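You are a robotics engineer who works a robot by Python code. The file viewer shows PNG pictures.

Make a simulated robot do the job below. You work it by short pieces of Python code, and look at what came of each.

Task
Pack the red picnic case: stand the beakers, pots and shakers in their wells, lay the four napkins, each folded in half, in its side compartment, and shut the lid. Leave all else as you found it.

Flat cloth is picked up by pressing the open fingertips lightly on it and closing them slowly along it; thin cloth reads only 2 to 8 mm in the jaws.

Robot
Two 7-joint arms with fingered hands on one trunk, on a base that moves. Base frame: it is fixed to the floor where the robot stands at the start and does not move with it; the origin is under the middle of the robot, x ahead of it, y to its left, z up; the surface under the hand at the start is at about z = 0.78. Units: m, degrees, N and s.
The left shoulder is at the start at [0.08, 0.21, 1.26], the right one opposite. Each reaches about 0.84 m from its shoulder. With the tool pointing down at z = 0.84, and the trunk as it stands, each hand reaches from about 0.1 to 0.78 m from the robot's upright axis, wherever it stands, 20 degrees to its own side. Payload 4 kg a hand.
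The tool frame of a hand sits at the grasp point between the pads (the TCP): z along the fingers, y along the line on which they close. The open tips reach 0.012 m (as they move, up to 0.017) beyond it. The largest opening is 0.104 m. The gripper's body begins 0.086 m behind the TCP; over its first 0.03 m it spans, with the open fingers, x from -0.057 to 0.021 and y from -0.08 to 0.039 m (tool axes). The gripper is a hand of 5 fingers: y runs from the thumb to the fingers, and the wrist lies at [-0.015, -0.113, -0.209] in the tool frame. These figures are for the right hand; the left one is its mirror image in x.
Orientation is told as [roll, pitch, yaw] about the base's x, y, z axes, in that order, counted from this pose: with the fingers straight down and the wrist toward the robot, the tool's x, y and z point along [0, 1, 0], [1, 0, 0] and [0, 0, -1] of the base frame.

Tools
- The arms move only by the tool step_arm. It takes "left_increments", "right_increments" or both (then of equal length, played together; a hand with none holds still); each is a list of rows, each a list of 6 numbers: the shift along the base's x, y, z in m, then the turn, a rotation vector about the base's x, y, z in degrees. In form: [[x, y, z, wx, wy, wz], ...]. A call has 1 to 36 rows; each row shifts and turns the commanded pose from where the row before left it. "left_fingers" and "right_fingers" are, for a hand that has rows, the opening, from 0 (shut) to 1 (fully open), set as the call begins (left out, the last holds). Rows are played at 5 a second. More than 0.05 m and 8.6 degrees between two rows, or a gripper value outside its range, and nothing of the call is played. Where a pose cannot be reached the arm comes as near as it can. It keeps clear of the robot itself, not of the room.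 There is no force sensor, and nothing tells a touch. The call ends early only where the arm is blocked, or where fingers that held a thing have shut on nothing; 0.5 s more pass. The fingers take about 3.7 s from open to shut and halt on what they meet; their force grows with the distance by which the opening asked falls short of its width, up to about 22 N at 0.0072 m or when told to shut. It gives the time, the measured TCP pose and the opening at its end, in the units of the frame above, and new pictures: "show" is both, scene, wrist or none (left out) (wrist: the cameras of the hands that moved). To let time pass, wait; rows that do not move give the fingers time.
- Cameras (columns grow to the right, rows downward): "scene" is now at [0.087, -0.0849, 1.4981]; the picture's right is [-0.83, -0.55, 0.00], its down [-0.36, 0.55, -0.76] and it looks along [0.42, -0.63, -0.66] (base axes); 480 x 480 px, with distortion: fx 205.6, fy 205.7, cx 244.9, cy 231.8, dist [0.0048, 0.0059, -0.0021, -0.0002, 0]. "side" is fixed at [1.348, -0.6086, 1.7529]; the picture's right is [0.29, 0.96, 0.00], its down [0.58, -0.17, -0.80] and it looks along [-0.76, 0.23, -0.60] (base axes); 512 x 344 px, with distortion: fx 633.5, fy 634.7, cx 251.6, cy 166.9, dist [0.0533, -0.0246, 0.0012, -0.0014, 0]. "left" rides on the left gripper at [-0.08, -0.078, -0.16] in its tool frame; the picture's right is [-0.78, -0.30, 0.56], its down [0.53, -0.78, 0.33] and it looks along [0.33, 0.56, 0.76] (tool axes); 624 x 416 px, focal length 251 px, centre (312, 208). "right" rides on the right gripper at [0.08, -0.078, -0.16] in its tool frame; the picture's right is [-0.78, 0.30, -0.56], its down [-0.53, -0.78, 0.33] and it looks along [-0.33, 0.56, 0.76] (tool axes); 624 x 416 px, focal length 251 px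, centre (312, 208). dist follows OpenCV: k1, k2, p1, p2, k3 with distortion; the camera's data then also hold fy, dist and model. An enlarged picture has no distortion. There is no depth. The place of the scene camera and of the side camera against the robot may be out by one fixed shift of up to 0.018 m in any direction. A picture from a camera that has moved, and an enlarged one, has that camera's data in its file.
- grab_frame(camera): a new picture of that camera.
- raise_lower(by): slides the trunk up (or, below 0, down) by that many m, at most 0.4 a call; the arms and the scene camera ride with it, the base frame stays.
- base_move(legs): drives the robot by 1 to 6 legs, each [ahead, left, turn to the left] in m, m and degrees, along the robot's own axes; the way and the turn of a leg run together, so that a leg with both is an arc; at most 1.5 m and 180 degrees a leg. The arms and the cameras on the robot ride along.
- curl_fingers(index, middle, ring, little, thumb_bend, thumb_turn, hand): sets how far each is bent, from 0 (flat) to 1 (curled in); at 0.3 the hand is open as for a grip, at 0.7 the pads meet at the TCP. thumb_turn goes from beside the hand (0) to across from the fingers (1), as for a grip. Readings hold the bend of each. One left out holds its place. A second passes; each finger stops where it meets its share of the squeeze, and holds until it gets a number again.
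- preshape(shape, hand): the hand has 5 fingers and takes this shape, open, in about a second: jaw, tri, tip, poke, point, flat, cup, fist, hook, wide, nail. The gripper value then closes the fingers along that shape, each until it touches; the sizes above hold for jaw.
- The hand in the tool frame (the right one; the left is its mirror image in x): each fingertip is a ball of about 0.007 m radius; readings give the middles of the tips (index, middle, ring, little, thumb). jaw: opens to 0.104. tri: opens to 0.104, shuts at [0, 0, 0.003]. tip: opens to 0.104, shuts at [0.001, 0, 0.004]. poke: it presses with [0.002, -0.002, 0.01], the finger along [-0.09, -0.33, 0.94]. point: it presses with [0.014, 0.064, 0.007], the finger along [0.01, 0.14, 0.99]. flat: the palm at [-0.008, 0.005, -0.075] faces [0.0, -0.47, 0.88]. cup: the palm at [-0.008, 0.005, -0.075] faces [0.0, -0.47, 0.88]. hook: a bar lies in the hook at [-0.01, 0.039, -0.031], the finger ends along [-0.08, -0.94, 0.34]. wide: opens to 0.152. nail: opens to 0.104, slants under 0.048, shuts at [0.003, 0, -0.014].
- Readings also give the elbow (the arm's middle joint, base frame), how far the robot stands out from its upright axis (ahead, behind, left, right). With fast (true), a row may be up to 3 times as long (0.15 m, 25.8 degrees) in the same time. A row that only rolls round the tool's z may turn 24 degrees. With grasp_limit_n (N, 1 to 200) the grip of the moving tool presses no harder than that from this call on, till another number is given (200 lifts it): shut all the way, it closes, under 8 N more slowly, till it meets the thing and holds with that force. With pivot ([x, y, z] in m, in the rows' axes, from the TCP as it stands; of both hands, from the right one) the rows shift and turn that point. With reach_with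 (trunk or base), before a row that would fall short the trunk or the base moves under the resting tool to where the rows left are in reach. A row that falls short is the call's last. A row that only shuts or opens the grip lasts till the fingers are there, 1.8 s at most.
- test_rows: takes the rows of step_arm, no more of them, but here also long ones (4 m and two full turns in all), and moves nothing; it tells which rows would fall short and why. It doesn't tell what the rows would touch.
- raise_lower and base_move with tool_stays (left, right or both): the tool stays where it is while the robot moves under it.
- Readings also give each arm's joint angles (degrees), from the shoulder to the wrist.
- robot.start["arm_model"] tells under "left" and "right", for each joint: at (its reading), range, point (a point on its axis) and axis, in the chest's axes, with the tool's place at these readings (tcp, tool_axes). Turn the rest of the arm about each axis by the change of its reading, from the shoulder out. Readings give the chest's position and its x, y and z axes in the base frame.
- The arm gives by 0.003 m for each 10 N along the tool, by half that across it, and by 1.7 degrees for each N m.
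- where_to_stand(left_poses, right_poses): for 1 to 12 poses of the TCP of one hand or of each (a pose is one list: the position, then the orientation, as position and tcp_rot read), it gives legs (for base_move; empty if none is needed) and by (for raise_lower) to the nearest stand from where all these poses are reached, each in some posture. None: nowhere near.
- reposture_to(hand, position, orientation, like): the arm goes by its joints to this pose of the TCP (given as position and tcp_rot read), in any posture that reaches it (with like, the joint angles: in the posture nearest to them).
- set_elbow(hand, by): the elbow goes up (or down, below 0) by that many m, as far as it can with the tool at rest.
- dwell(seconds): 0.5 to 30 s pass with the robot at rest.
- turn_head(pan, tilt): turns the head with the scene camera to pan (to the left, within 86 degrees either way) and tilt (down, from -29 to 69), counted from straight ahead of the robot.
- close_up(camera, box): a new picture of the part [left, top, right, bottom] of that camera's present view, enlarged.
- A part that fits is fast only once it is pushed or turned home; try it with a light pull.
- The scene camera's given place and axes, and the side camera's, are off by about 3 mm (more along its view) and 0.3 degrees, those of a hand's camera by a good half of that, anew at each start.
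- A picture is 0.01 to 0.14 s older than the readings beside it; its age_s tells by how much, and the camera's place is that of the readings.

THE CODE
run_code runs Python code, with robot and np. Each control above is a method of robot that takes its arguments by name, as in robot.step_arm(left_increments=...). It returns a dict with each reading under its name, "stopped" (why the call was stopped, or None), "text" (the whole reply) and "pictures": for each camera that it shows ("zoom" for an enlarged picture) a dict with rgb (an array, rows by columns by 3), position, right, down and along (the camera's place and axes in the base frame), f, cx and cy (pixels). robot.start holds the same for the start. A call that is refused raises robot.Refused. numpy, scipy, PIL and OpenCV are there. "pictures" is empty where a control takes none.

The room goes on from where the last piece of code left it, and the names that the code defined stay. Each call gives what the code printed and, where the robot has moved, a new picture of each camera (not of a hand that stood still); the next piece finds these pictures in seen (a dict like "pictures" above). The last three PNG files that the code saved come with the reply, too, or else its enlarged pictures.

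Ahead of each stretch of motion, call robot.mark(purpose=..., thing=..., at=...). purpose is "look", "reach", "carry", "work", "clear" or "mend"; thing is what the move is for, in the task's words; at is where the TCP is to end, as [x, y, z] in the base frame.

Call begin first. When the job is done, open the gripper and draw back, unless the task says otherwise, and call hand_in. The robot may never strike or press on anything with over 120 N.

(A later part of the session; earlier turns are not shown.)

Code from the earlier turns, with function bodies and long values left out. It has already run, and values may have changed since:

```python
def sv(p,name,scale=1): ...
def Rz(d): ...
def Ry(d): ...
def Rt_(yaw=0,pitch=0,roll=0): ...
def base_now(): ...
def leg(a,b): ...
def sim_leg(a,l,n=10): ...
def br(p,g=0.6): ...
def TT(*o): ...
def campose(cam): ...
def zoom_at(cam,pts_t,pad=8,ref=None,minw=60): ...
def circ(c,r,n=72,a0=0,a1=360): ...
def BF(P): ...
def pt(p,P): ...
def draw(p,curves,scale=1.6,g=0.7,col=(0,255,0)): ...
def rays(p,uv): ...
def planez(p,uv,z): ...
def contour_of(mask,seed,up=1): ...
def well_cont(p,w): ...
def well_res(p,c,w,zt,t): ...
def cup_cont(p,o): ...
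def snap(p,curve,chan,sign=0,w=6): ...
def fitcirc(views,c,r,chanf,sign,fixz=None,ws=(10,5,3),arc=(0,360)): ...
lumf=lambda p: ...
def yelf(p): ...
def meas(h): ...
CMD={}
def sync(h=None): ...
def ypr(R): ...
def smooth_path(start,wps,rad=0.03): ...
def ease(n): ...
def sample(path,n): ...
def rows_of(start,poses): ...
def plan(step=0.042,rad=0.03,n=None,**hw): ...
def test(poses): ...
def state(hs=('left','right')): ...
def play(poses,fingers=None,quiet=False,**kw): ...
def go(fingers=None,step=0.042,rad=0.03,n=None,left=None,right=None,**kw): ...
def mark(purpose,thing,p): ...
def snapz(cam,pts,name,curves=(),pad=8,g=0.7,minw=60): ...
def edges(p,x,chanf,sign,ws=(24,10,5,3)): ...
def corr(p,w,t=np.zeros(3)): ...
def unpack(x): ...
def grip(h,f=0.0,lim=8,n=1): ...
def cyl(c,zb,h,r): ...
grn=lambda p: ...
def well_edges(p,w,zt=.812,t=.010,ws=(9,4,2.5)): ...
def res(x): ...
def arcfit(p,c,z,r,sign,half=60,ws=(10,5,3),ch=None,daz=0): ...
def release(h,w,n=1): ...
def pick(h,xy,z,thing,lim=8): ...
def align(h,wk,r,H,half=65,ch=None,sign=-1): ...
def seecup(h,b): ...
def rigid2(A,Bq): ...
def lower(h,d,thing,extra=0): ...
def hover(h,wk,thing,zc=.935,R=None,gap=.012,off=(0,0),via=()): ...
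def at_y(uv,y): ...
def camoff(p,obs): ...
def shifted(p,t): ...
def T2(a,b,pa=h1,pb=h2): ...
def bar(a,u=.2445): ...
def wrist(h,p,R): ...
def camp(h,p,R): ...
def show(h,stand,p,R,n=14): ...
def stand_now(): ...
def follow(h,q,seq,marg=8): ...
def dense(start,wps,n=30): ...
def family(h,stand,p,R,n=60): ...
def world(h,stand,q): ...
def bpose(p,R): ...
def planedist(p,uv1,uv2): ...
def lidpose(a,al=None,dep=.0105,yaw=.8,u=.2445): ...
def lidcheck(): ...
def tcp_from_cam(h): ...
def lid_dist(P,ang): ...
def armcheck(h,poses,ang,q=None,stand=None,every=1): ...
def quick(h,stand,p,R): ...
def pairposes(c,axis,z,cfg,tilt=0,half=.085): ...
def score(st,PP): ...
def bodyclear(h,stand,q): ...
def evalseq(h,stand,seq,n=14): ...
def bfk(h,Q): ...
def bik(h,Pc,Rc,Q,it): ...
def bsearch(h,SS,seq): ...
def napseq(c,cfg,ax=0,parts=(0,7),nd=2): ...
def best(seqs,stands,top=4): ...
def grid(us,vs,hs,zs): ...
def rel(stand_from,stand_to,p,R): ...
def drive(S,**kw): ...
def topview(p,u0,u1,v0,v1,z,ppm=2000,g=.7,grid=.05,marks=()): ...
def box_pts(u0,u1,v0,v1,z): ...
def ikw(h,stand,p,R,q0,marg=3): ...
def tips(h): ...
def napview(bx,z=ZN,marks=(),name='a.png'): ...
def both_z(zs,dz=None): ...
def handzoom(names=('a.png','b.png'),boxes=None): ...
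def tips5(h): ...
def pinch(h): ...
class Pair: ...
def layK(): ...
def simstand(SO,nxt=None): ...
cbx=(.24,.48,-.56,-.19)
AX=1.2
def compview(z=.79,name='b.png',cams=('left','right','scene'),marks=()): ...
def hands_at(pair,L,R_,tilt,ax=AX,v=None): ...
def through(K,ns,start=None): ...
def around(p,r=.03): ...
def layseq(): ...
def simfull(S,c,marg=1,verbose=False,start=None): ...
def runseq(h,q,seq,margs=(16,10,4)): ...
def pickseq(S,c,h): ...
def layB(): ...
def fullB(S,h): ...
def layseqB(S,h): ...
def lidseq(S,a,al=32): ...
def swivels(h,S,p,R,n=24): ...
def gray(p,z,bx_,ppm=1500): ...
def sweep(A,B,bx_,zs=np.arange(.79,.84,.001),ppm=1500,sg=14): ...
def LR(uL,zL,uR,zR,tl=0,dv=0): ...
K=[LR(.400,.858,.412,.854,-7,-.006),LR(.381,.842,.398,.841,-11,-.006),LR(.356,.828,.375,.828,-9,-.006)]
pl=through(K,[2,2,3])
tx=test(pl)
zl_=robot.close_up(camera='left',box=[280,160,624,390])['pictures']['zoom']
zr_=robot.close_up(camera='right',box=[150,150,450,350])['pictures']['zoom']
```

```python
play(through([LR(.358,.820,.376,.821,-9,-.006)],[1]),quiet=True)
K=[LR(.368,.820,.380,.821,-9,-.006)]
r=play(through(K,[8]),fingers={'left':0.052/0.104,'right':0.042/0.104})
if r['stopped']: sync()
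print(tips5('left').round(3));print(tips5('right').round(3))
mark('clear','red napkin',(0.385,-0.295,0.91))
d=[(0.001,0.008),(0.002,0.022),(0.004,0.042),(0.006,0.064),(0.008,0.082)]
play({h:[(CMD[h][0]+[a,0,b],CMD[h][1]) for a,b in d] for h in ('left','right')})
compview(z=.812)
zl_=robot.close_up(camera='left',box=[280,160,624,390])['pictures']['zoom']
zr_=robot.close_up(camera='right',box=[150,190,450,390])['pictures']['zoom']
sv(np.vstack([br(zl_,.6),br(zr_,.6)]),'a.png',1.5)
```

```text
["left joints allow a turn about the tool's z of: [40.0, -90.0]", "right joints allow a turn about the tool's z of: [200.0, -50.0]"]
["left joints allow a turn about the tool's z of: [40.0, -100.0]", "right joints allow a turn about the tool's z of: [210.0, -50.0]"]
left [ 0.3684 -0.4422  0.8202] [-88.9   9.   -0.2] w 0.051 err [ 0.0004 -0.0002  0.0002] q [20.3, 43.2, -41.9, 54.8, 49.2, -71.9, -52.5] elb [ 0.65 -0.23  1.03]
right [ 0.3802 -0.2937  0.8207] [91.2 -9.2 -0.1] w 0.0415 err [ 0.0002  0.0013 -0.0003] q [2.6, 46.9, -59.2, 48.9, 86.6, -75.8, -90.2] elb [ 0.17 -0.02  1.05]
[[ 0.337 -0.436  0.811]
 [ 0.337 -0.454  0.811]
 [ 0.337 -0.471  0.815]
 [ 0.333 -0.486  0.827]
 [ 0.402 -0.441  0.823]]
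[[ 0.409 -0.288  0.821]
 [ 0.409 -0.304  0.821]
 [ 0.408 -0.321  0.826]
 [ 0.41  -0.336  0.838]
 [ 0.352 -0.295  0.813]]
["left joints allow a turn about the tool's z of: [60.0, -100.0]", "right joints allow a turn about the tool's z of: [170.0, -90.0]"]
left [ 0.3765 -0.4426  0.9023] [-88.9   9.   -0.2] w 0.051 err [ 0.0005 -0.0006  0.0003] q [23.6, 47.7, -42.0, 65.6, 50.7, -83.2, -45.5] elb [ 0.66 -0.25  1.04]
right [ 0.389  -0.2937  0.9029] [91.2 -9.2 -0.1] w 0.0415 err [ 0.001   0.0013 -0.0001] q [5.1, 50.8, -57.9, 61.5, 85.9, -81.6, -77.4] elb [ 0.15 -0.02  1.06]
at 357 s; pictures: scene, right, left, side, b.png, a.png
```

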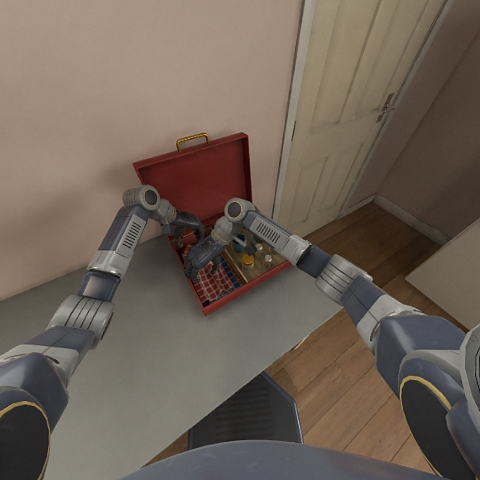

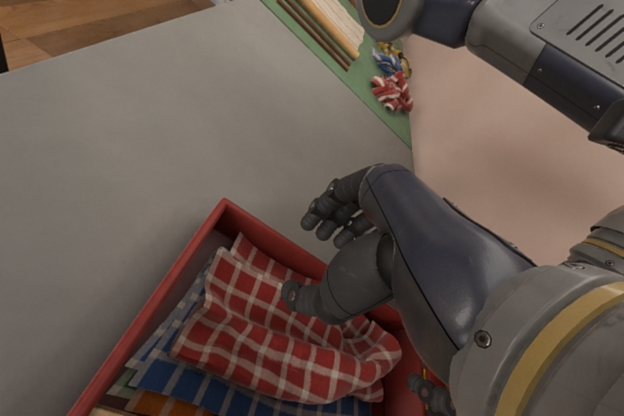

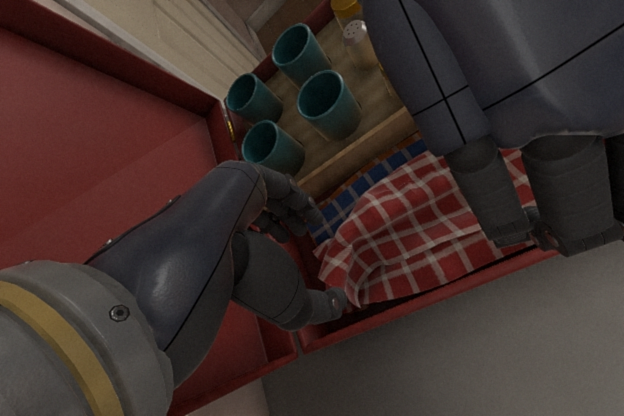

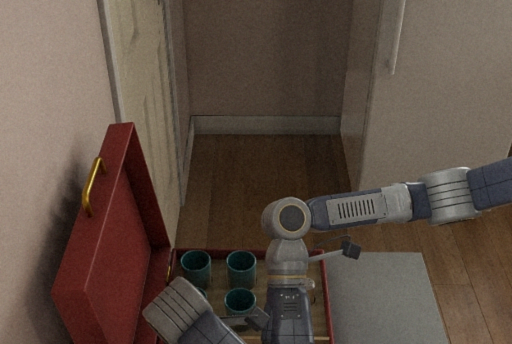

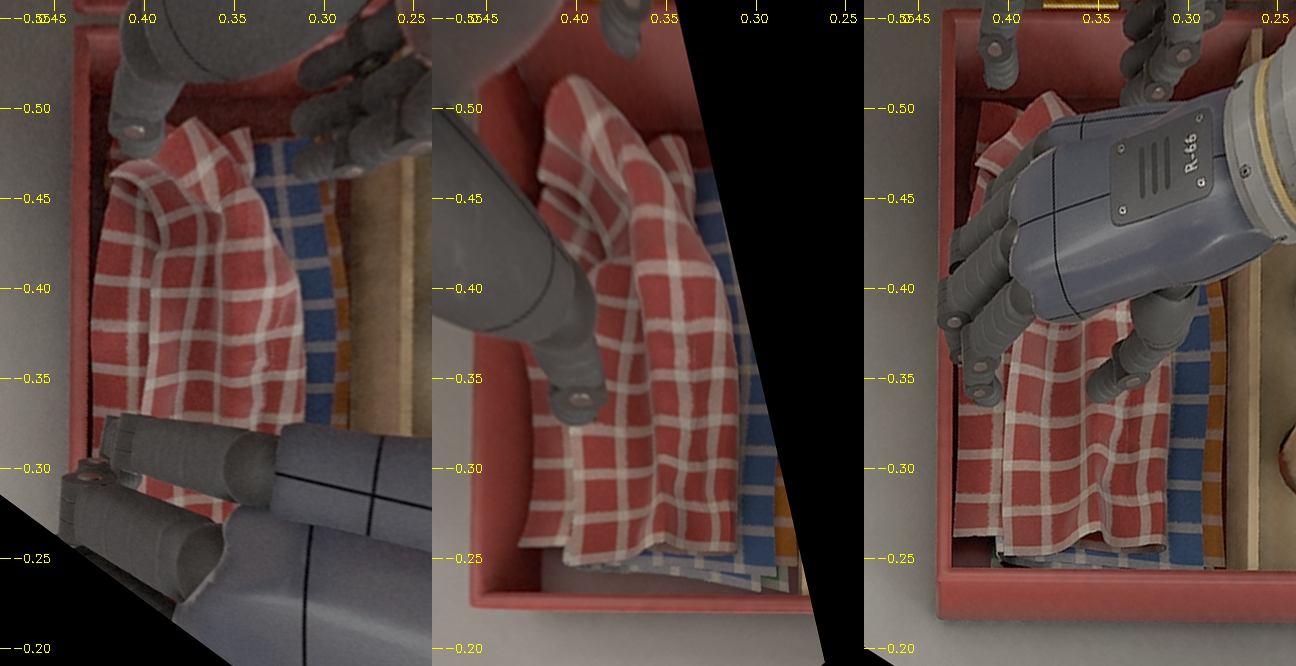

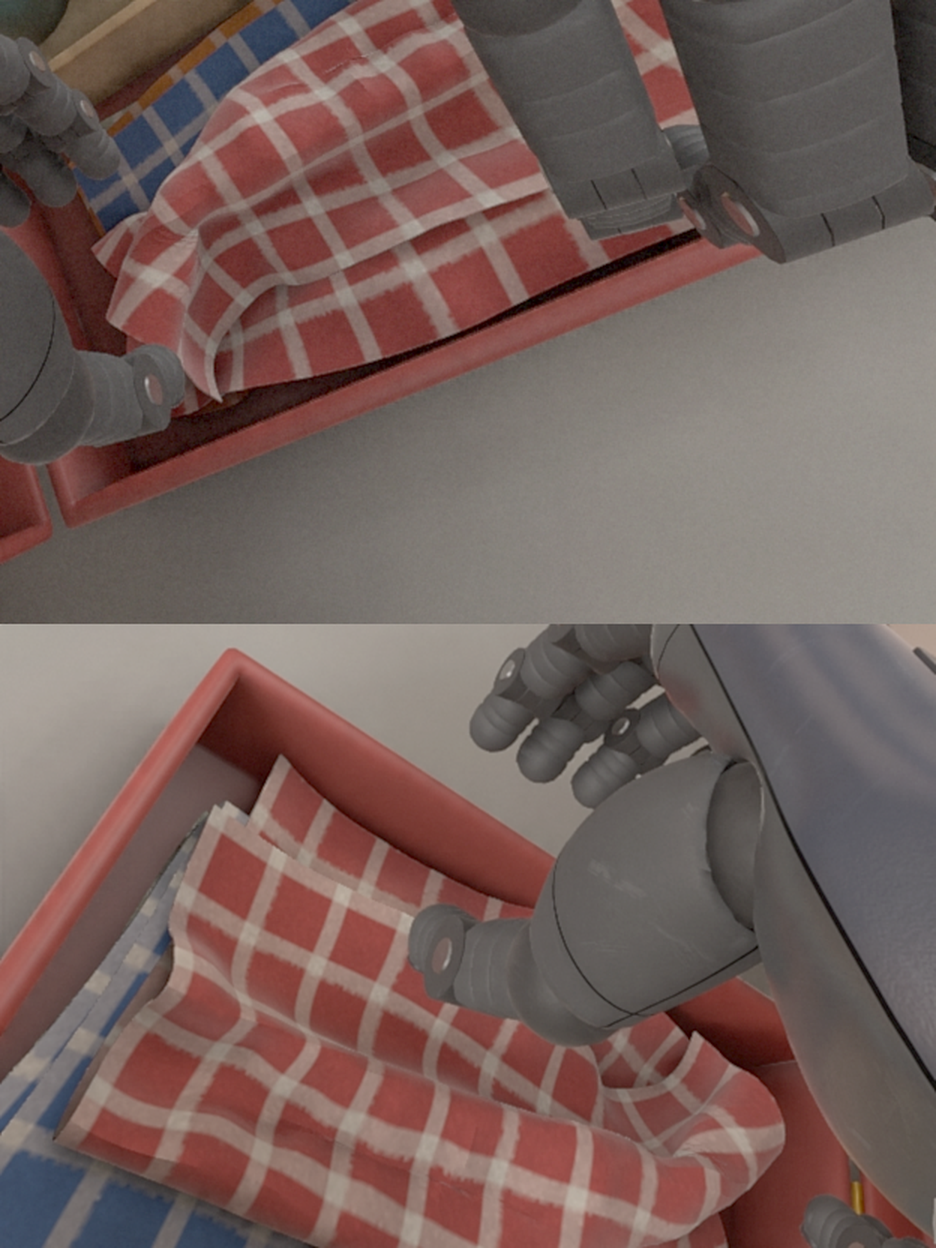

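```python
pf=box_pts(.30,.43,-.51,-.38,.80)+box_pts(.30,.43,-.51,-.38,.85)
Zl=zoom_at('left',pf);Zr=zoom_at('right',pf);Zs=zoom_at('scene',pf,minw=40)
sv(br(Zl,.6),'a.png',1.6);sv(br(Zr,.6),'b.png',1.6);sv(br(Zs,.6),'c.png',1.6)
```

```text
at 357 s; pictures: a.png, b.png, c.png
```

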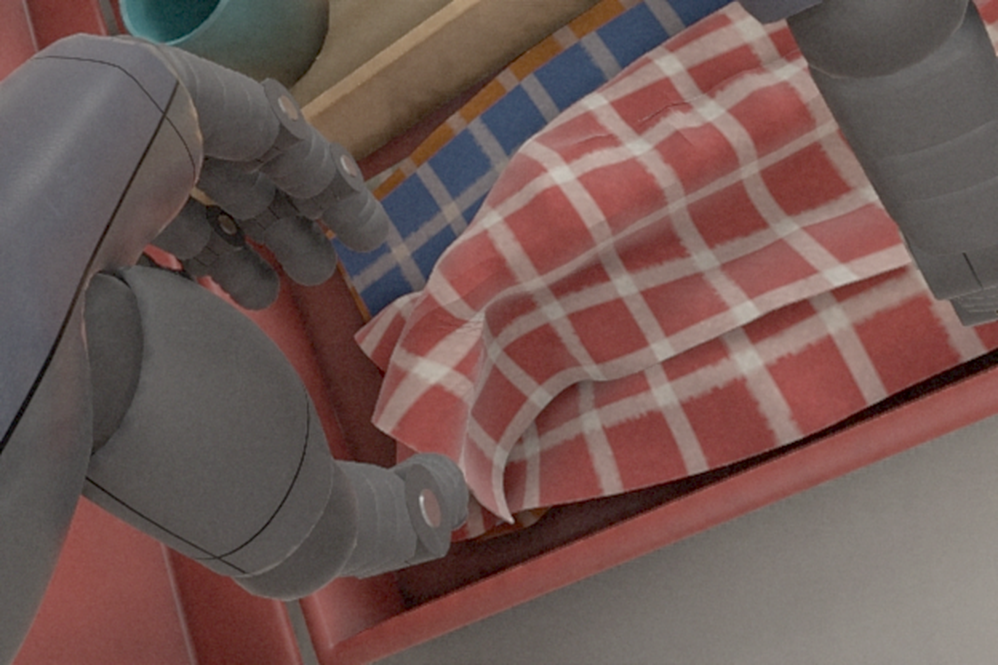

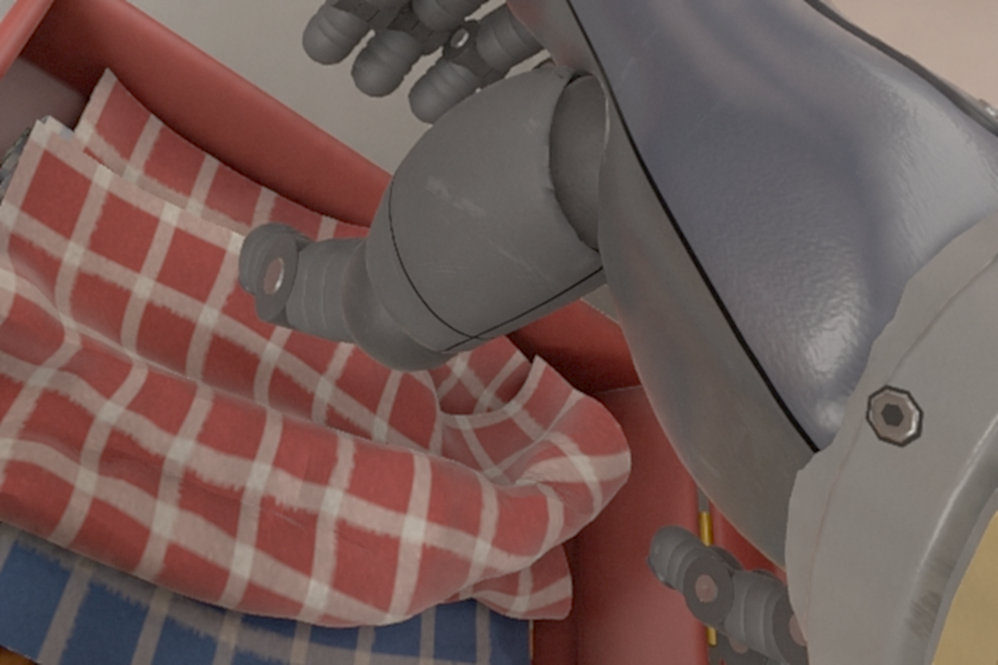

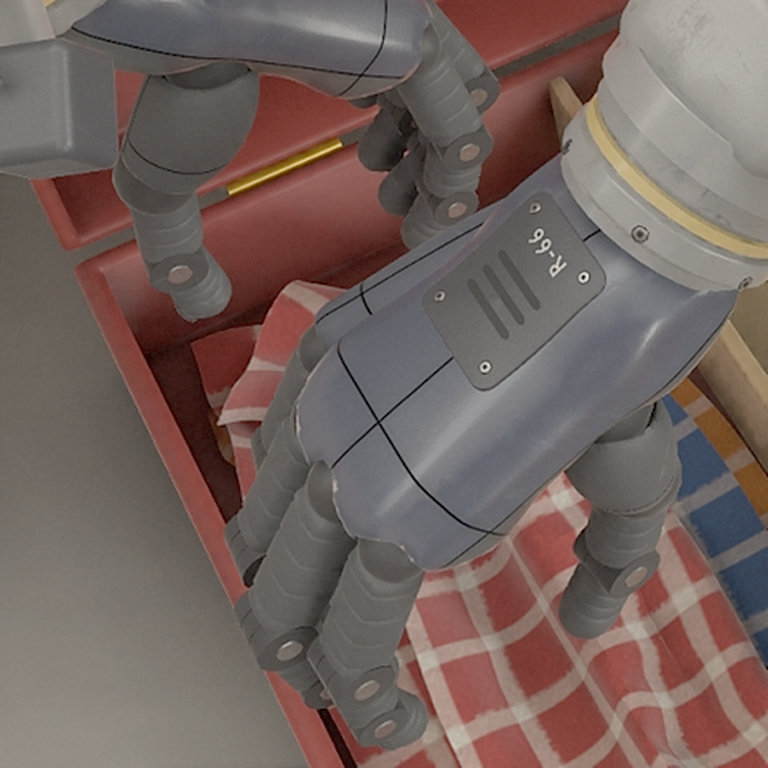

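```python
for nm,a,b in [('corner',(513,522),(537,356)),('apex',(432,372),(590,473)),('foldend',(357,333),(570,612)),('ridge',(560,170),(413,527)),('ridge2',(483,221),(487,556)),('valley',(545,296),(440,457))]:
    print(nm,TT((Zl,a[0]/1.6,a[1]/1.6),(Zr,b[0]/1.6,b[1]/1.6)))
Z,C=sweep(campose('left'),campose('right'),(.29,.43,-.50,-.22),zs=np.arange(.785,.86,.001),sg=10)
for v in (-.47,-.45,-.43,-.41,-.39,-.37,-.35,-.33):
    print(v,[('%.3f'%Z[int((v+.50)*1500),int((.43-u)*1500)] if C[int((v+.50)*1500),int((.43-u)*1500)]>.7 else '  -  ') for u in (.315,.33,.345,.36,.375,.39,.405)])
```

```text
corner (array([ 0.4199, -0.4616,  0.8125]), [0.0004, 0.0004])
apex (array([ 0.3743, -0.4539,  0.8451]), [0.0007, 0.0007])
foldend (array([ 0.3424, -0.4875,  0.8099]), [0.0006, 0.0006])
ridge (array([ 0.3391, -0.393 ,  0.8351]), [0.0012, 0.0012])
ridge2 (array([ 0.3404, -0.421 ,  0.8363]), [0.0007, 0.0007])
valley (array([ 0.3661, -0.4181,  0.8152]), [0.0026, 0.0026])
-0.47 ['  -  ', '  -  ', '  -  ', '  -  ', '  -  ', '  -  ', '  -  ']
-0.45 ['  -  ', '  -  ', '  -  ', '  -  ', '  -  ', '  -  ', '  -  ']
-0.43 ['  -  ', '  -  ', '0.791', '  -  ', '  -  ', '  -  ', '  -  ']
-0.41 ['  -  ', '  -  ', '0.838', '  -  ', '0.806', '  -  ', '  -  ']
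-0.39 ['  -  ', '  -  ', '0.833', '  -  ', '0.804', '  -  ', '  -  ']
-0.37 ['  -  ', '0.819', '0.824', '  -  ', '0.802', '  -  ', '  -  ']
-0.35 ['  -  ', '0.815', '0.818', '  -  ', '0.801', '  -  ', '  -  ']
-0.33 ['  -  ', '  -  ', '  -  ', '  -  ', '0.800', '  -  ', '  -  ']
at 357 s; pictures: none, as the robot has not moved
```

```python
mark('mend','red napkin',(0.395,-0.277,0.806))
def tipose(h,T,w,tilt):
    R=Rz(AX)@Ry(tilt)@Rt_(-90 if h=='left' else 90);return np.array(T)-R@np.array([0,-(w/2+.008),.002]),R
sL=lambda z:tipose('left',(0.387,-0.393,z),.012,10);sR=lambda z:tipose('right',(0.367,-0.277,z),.006,-20)
print(sL(.80),sR(.80))
pl=plan(n=9,rad=.02,left=[sL(.865),sL(.815)],right=[sR(.865),sR(.815)])
tx=test(pl);assert 'every row' in tx,tx
play(pl,fingers={'left':.012/.104,'right':.006/.104})
play({'left':[sL(.807),sL(.8025)],'right':[sR(.807),sR(.8025)]})
print(tips5('left').round(4));print(tips5('right').round(4))
handzoom()
```

```text
(array([ 0.3736, -0.3933,  0.8044]), array([[ 0.0209, -0.9846, -0.1736],
       [-0.9998, -0.0206, -0.0036],
       [-0.    ,  0.1736, -0.9848]])) (array([ 0.3767, -0.2768,  0.8056]), array([[-0.0209,  0.9395,  0.3419],
       [ 0.9998,  0.0197,  0.0072],
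       [ 0.    ,  0.342 , -0.9397]]))
["left joints allow a turn about the tool's z of: [120.0, -220.0]", "right joints allow a turn about the tool's z of: [260.0, -70.0]"]
left [ 0.3733 -0.3935  0.8191] [-88.8  -9.8  -0.2] w 0.0105 err [-0.0002 -0.0002 -0.0003] q [32.0, 25.9, -38.5, 70.5, 57.5, -68.1, -65.7] elb [ 0.68 -0.15  0.98]
right [ 0.3777 -0.2756  0.8199] [ 91.2 -20.2  -0.1] w 0.0065 err [ 0.0011  0.0012 -0.0007] q [5.8, 42.7, -55.0, 46.4, 93.1, -80.1, -99.4] elb [0.17 0.   1.03]
["left joints allow a turn about the tool's z of: [110.0, -220.0]", "right joints allow a turn about the tool's z of: [260.0, -50.0]"]
left [ 0.3733 -0.3933  0.8078] [-88.8  -9.8  -0.2] w 0.0105 err [-0.0003 -0.      0.0009] q [31.7, 25.6, -38.4, 68.6, 57.9, -66.7, -67.4] elb [ 0.68 -0.15  0.98]
right [ 0.3774 -0.2755  0.8082] [ 91.2 -20.1  -0.1] w 0.0065 err [0.0007 0.0013 0.0001] q [4.6, 42.6, -54.5, 43.7, 93.3, -79.5, -101.6] elb [0.17 0.   1.03]
[[ 0.3596 -0.3874  0.8062]
 [ 0.3595 -0.4046  0.8064]
 [ 0.3592 -0.4215  0.8089]
 [ 0.3611 -0.4352  0.8219]
 [ 0.386  -0.3924  0.8027]]
[[ 0.3877 -0.2701  0.8089]
 [ 0.3887 -0.2858  0.8078]
 [ 0.3874 -0.3032  0.8117]
 [ 0.3864 -0.3187  0.824 ]
 [ 0.3678 -0.2755  0.8017]]
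at 360 s; pictures: scene, right, left, side, a.png
```

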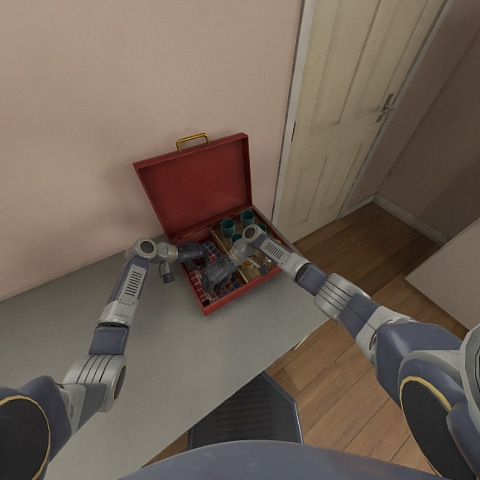

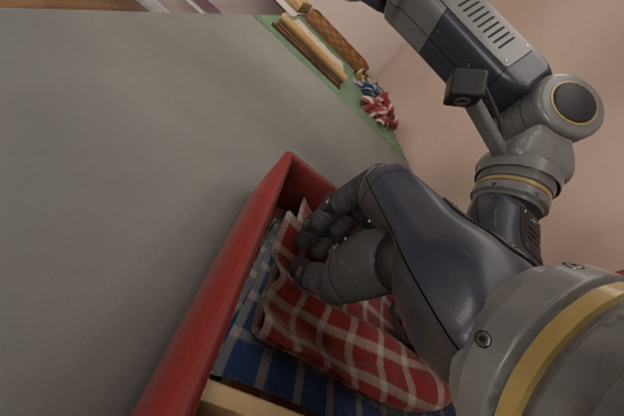

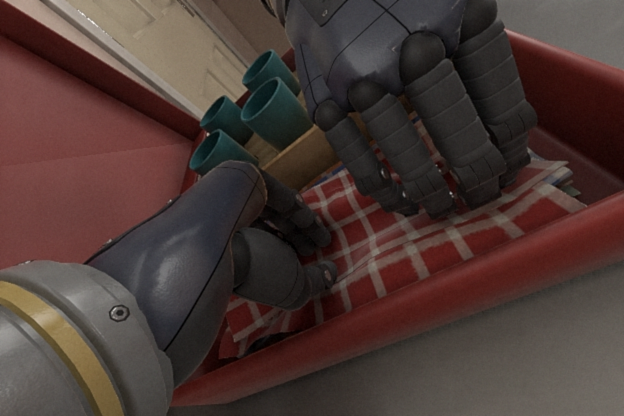

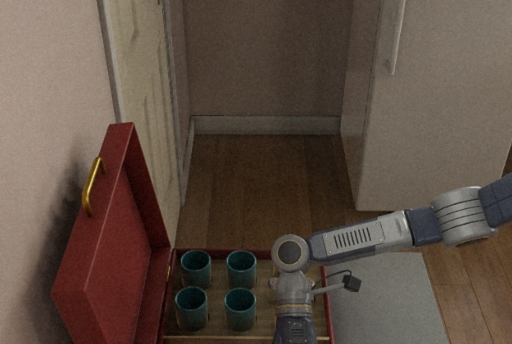

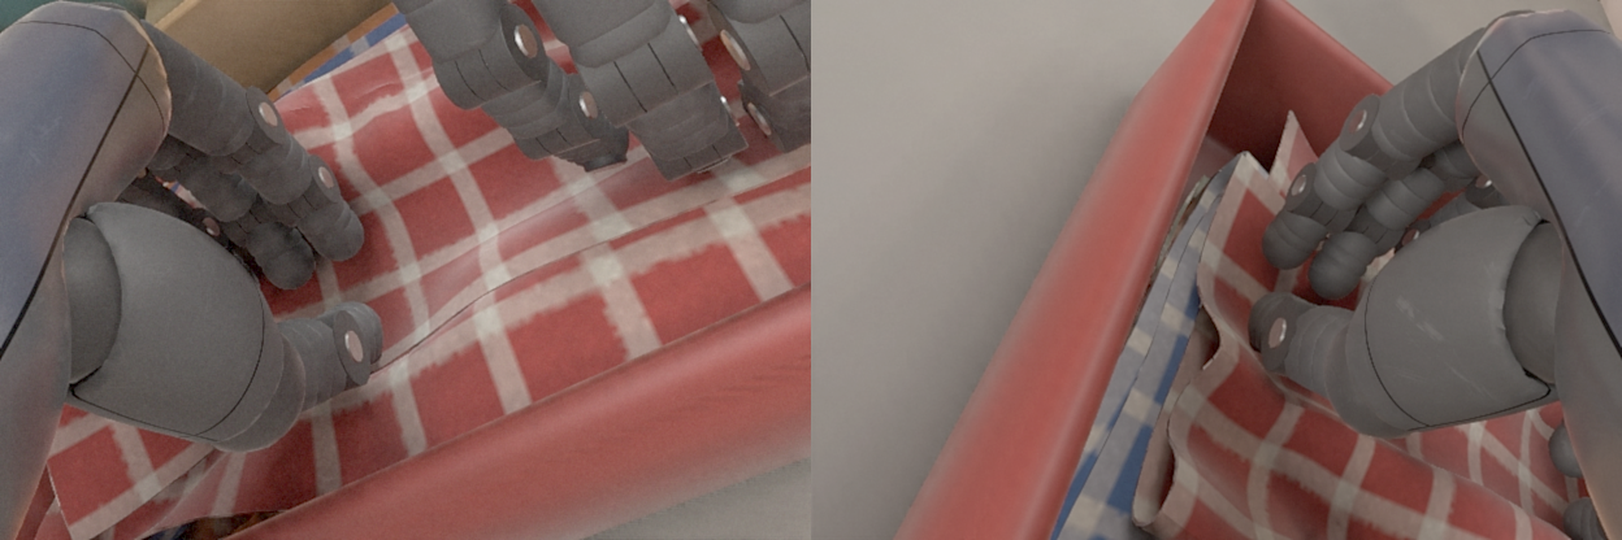

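```python
n=12;Ls=[];Rs=[]
for i in range(1,n+1):
    f=i/n;Ls.append(tipose('left',(0.387+0.016*f,-0.393-0.004*f,0.8025),.012+.064*f,10-4*f));Rs.append(tipose('right',(0.367+0.019*f,-0.277,0.8018),.006,-20))
r=play({'left':Ls,'right':Rs},fingers={'left':.076/.104})
if r['stopped']: sync()
print(tips5('left').round(4));print(tips5('right').round(4))
handzoom()
mark('clear','red napkin',(0.39,-0.277,0.90))
play({h:[(CMD[h][0]+[a,0,b],CMD[h][1]) for a,b in [(-.001,0.008),(-0.002,0.024),(-0.002,0.046),(-0.001,0.072),(0,0.092)]] for h in ('left','right')})
compview(z=.812)
```

```text
["left joints allow a turn about the tool's z of: [80.0, -200.0]", "right joints allow a turn about the tool's z of: [260.0, -50.0]"]
left [ 0.3572 -0.3978  0.8099] [-88.9  -5.9   0.1] w 0.0755 err [-0.0003  0.0001  0.0006] q [27.5, 29.2, -39.6, 66.7, 54.8, -65.8, -61.6] elb [ 0.67 -0.17  0.99]
right [ 0.3956 -0.2761  0.808 ] [ 91.2 -20.1  -0.1] w 0.006 err [-0.      0.0007  0.0006] q [2.7, 42.0, -54.3, 44.6, 93.0, -77.7, -100.1] elb [ 0.18 -0.    1.03]
[[ 0.3113 -0.3929  0.8101]
 [ 0.3128 -0.4103  0.8125]
 [ 0.313  -0.4262  0.8144]
 [ 0.3158 -0.4402  0.8277]
 [ 0.4027 -0.397   0.8025]]
[[ 0.4048 -0.27    0.8076]
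 [ 0.407  -0.2865  0.8076]
 [ 0.4066 -0.3037  0.8116]
 [ 0.4047 -0.3183  0.824 ]
 [ 0.3861 -0.2761  0.8015]]
["left joints allow a turn about the tool's z of: [130.0, -230.0]", "right joints allow a turn about the tool's z of: [230.0, -100.0]"]
left [ 0.3578 -0.3987  0.9019] [-88.9  -6.    0.1] w 0.0755 err [ 0.0003 -0.0007  0.0006] q [29.4, 34.5, -40.1, 78.8, 54.7, -76.7, -49.6] elb [ 0.68 -0.19  1.  ]
right [ 0.3961 -0.2766  0.899 ] [ 91.2 -20.1  -0.1] w 0.0055 err [ 0.0005  0.0002 -0.0004] q [8.3, 45.0, -55.0, 61.0, 92.0, -82.5, -84.5] elb [0.15 0.   1.04]
at 364 s; pictures: scene, right, left, side, a.png, b.png
```

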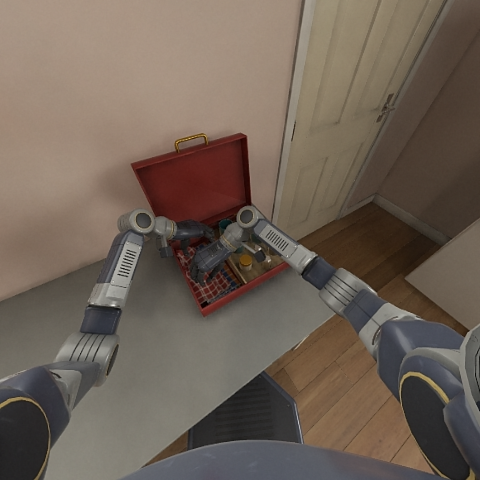

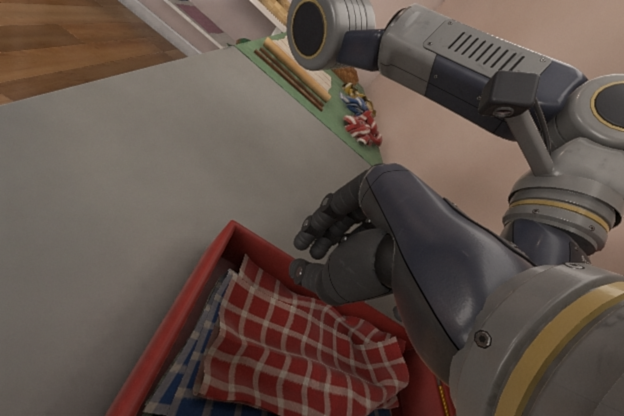

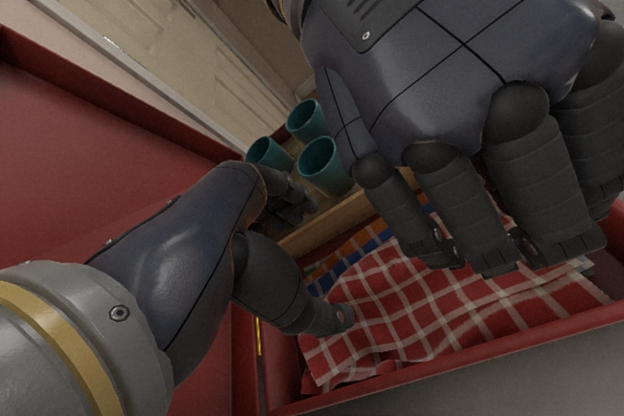

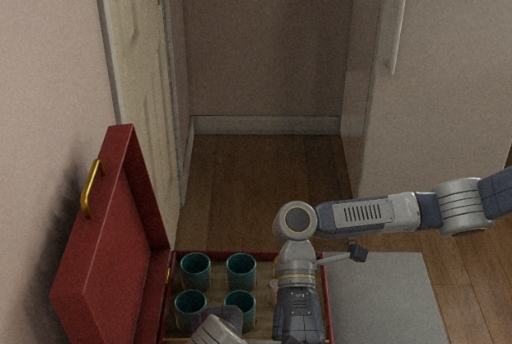

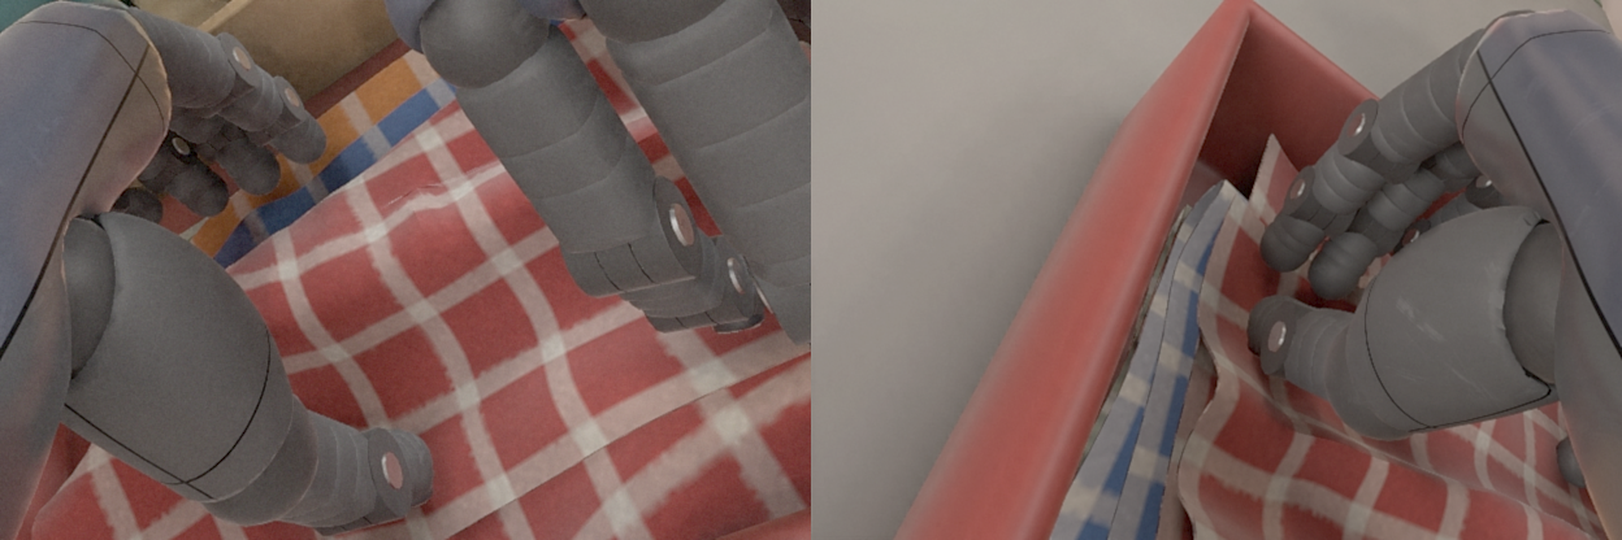

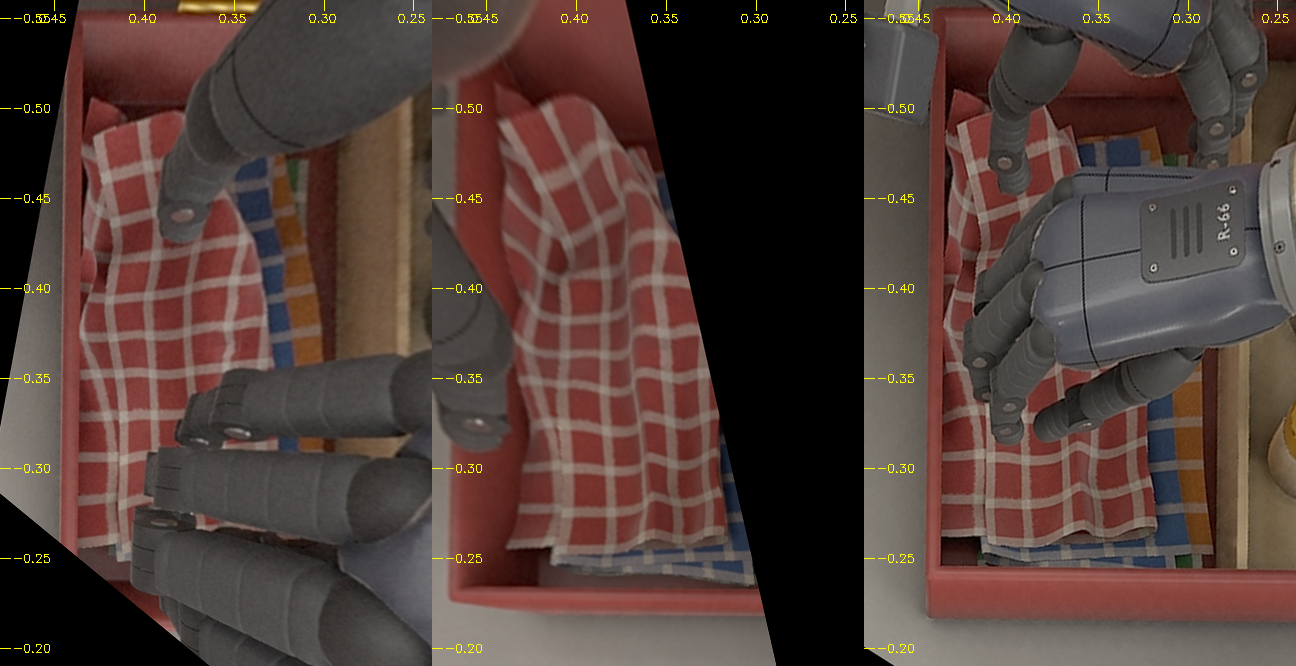

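```python
pts=box_pts(.27,.44,-.51,-.22,.80)+box_pts(.27,.44,-.51,-.22,.84)
Zl=zoom_at('left',pts);Zr=zoom_at('right',pts);Zs=zoom_at('scene',pts)
sv(br(Zl,.6),'a.png',1.8);sv(br(Zr,.6),'b.png',1.8);sv(br(Zs,.6),'c.png',2)
```

```text
at 364 s; pictures: a.png, b.png, c.png
```

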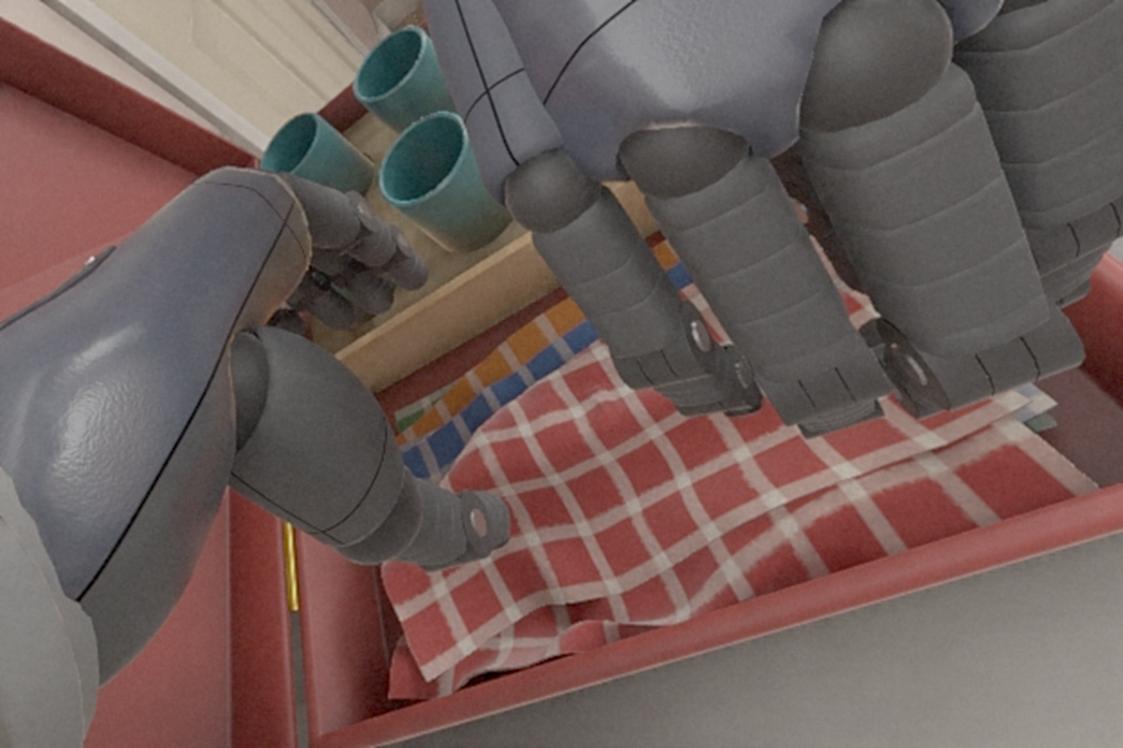

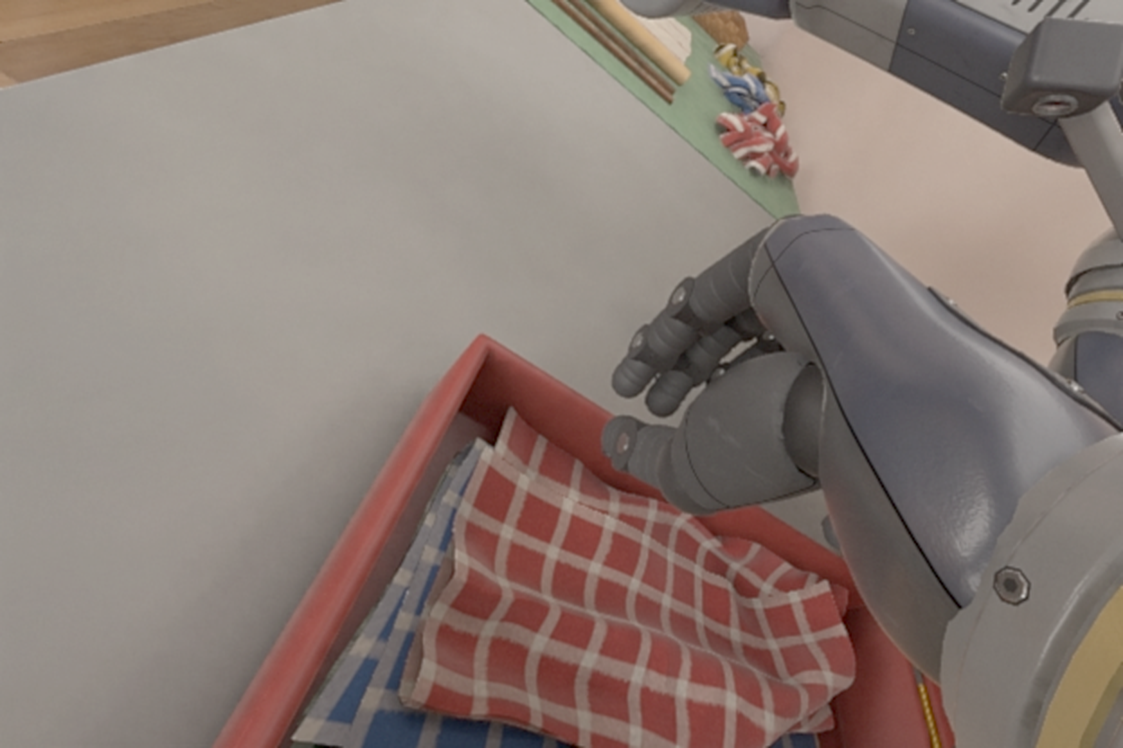

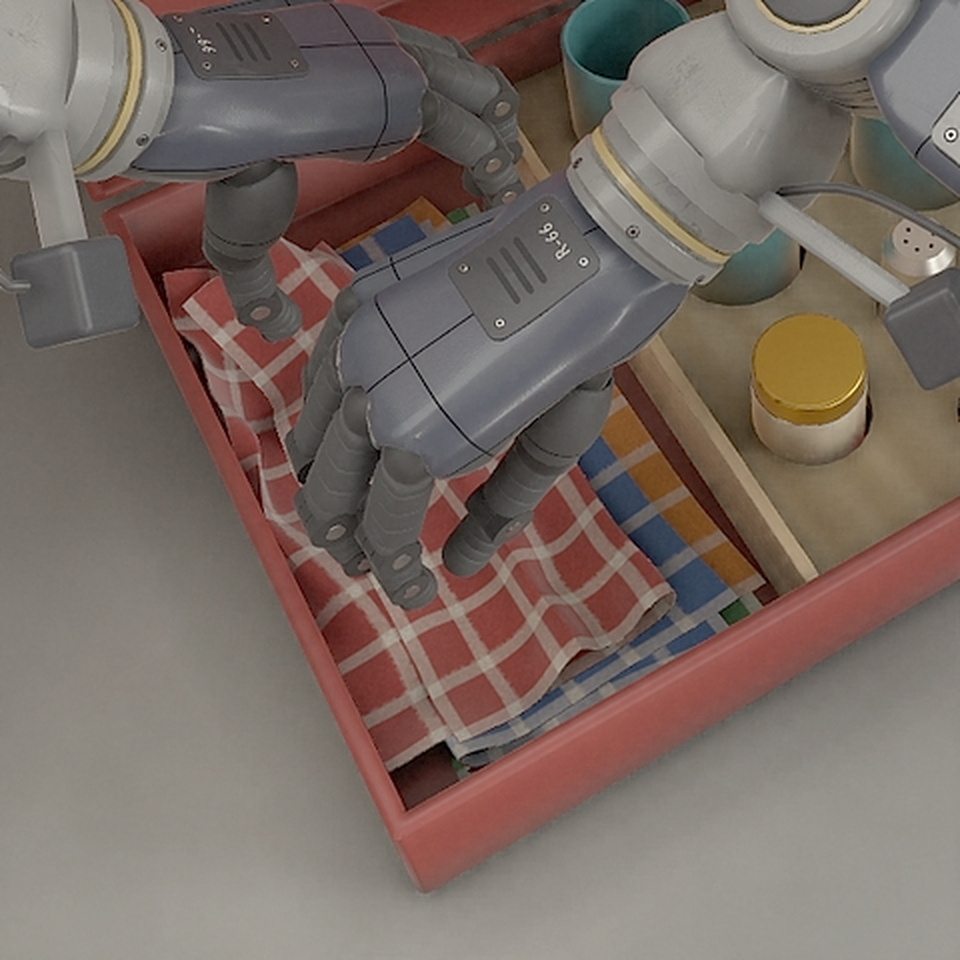

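```python
mark('clear','red napkin',(0.36,-0.25,0.99))
pl=plan(step=.04,left=[(np.array([0.44,-0.44,0.935]),Rz(AX)@Ry(14)@Rt_(-90))],right=[(np.array([0.36,-0.255,0.985]),Rz(AX)@Ry(-5)@Rt_(80))])
tx=test(pl);assert 'every row' in tx,tx
play(pl,fingers={'left':0.045/0.104})
pts=box_pts(.27,.44,-.51,-.22,.80)+box_pts(.27,.44,-.51,-.22,.84)
Zl=zoom_at('left',pts);Zr=zoom_at('right',pts);Zs=zoom_at('scene',pts)
sv(np.vstack([br(Zl,.6),br(Zr,.6)]),'a.png',1.6);sv(br(Zs,.6),'c.png',2)
sv(np.hstack([topview(p,*cbx,.812,ppm=1800) for p in (Zl,Zr,Zs)]),'b.png')
```

```text
["left joints allow a turn about the tool's z of: [120.0, -150.0]", "right joints allow a turn about the tool's z of: [120.0, -130.0]"]
left [ 0.4401 -0.4403  0.9352] [-88.8 -14.2  -0.1] w 0.044 err [ 0.0001 -0.0003  0.0002] q [40.4, 35.6, -32.7, 77.3, 66.0, -85.1, -63.2] elb [ 0.71 -0.19  1.  ]
right [ 0.3606 -0.2545  0.985 ] [81.2 -5.3  0.9] w 0.0055 err [0.0006 0.0005 0.    ] q [16.4, 52.0, -58.3, 84.6, 81.7, -87.3, -53.6] elb [0.11 0.   1.06]
at 366 s; pictures: scene, right, left, side, a.png, c.png, b.png
```

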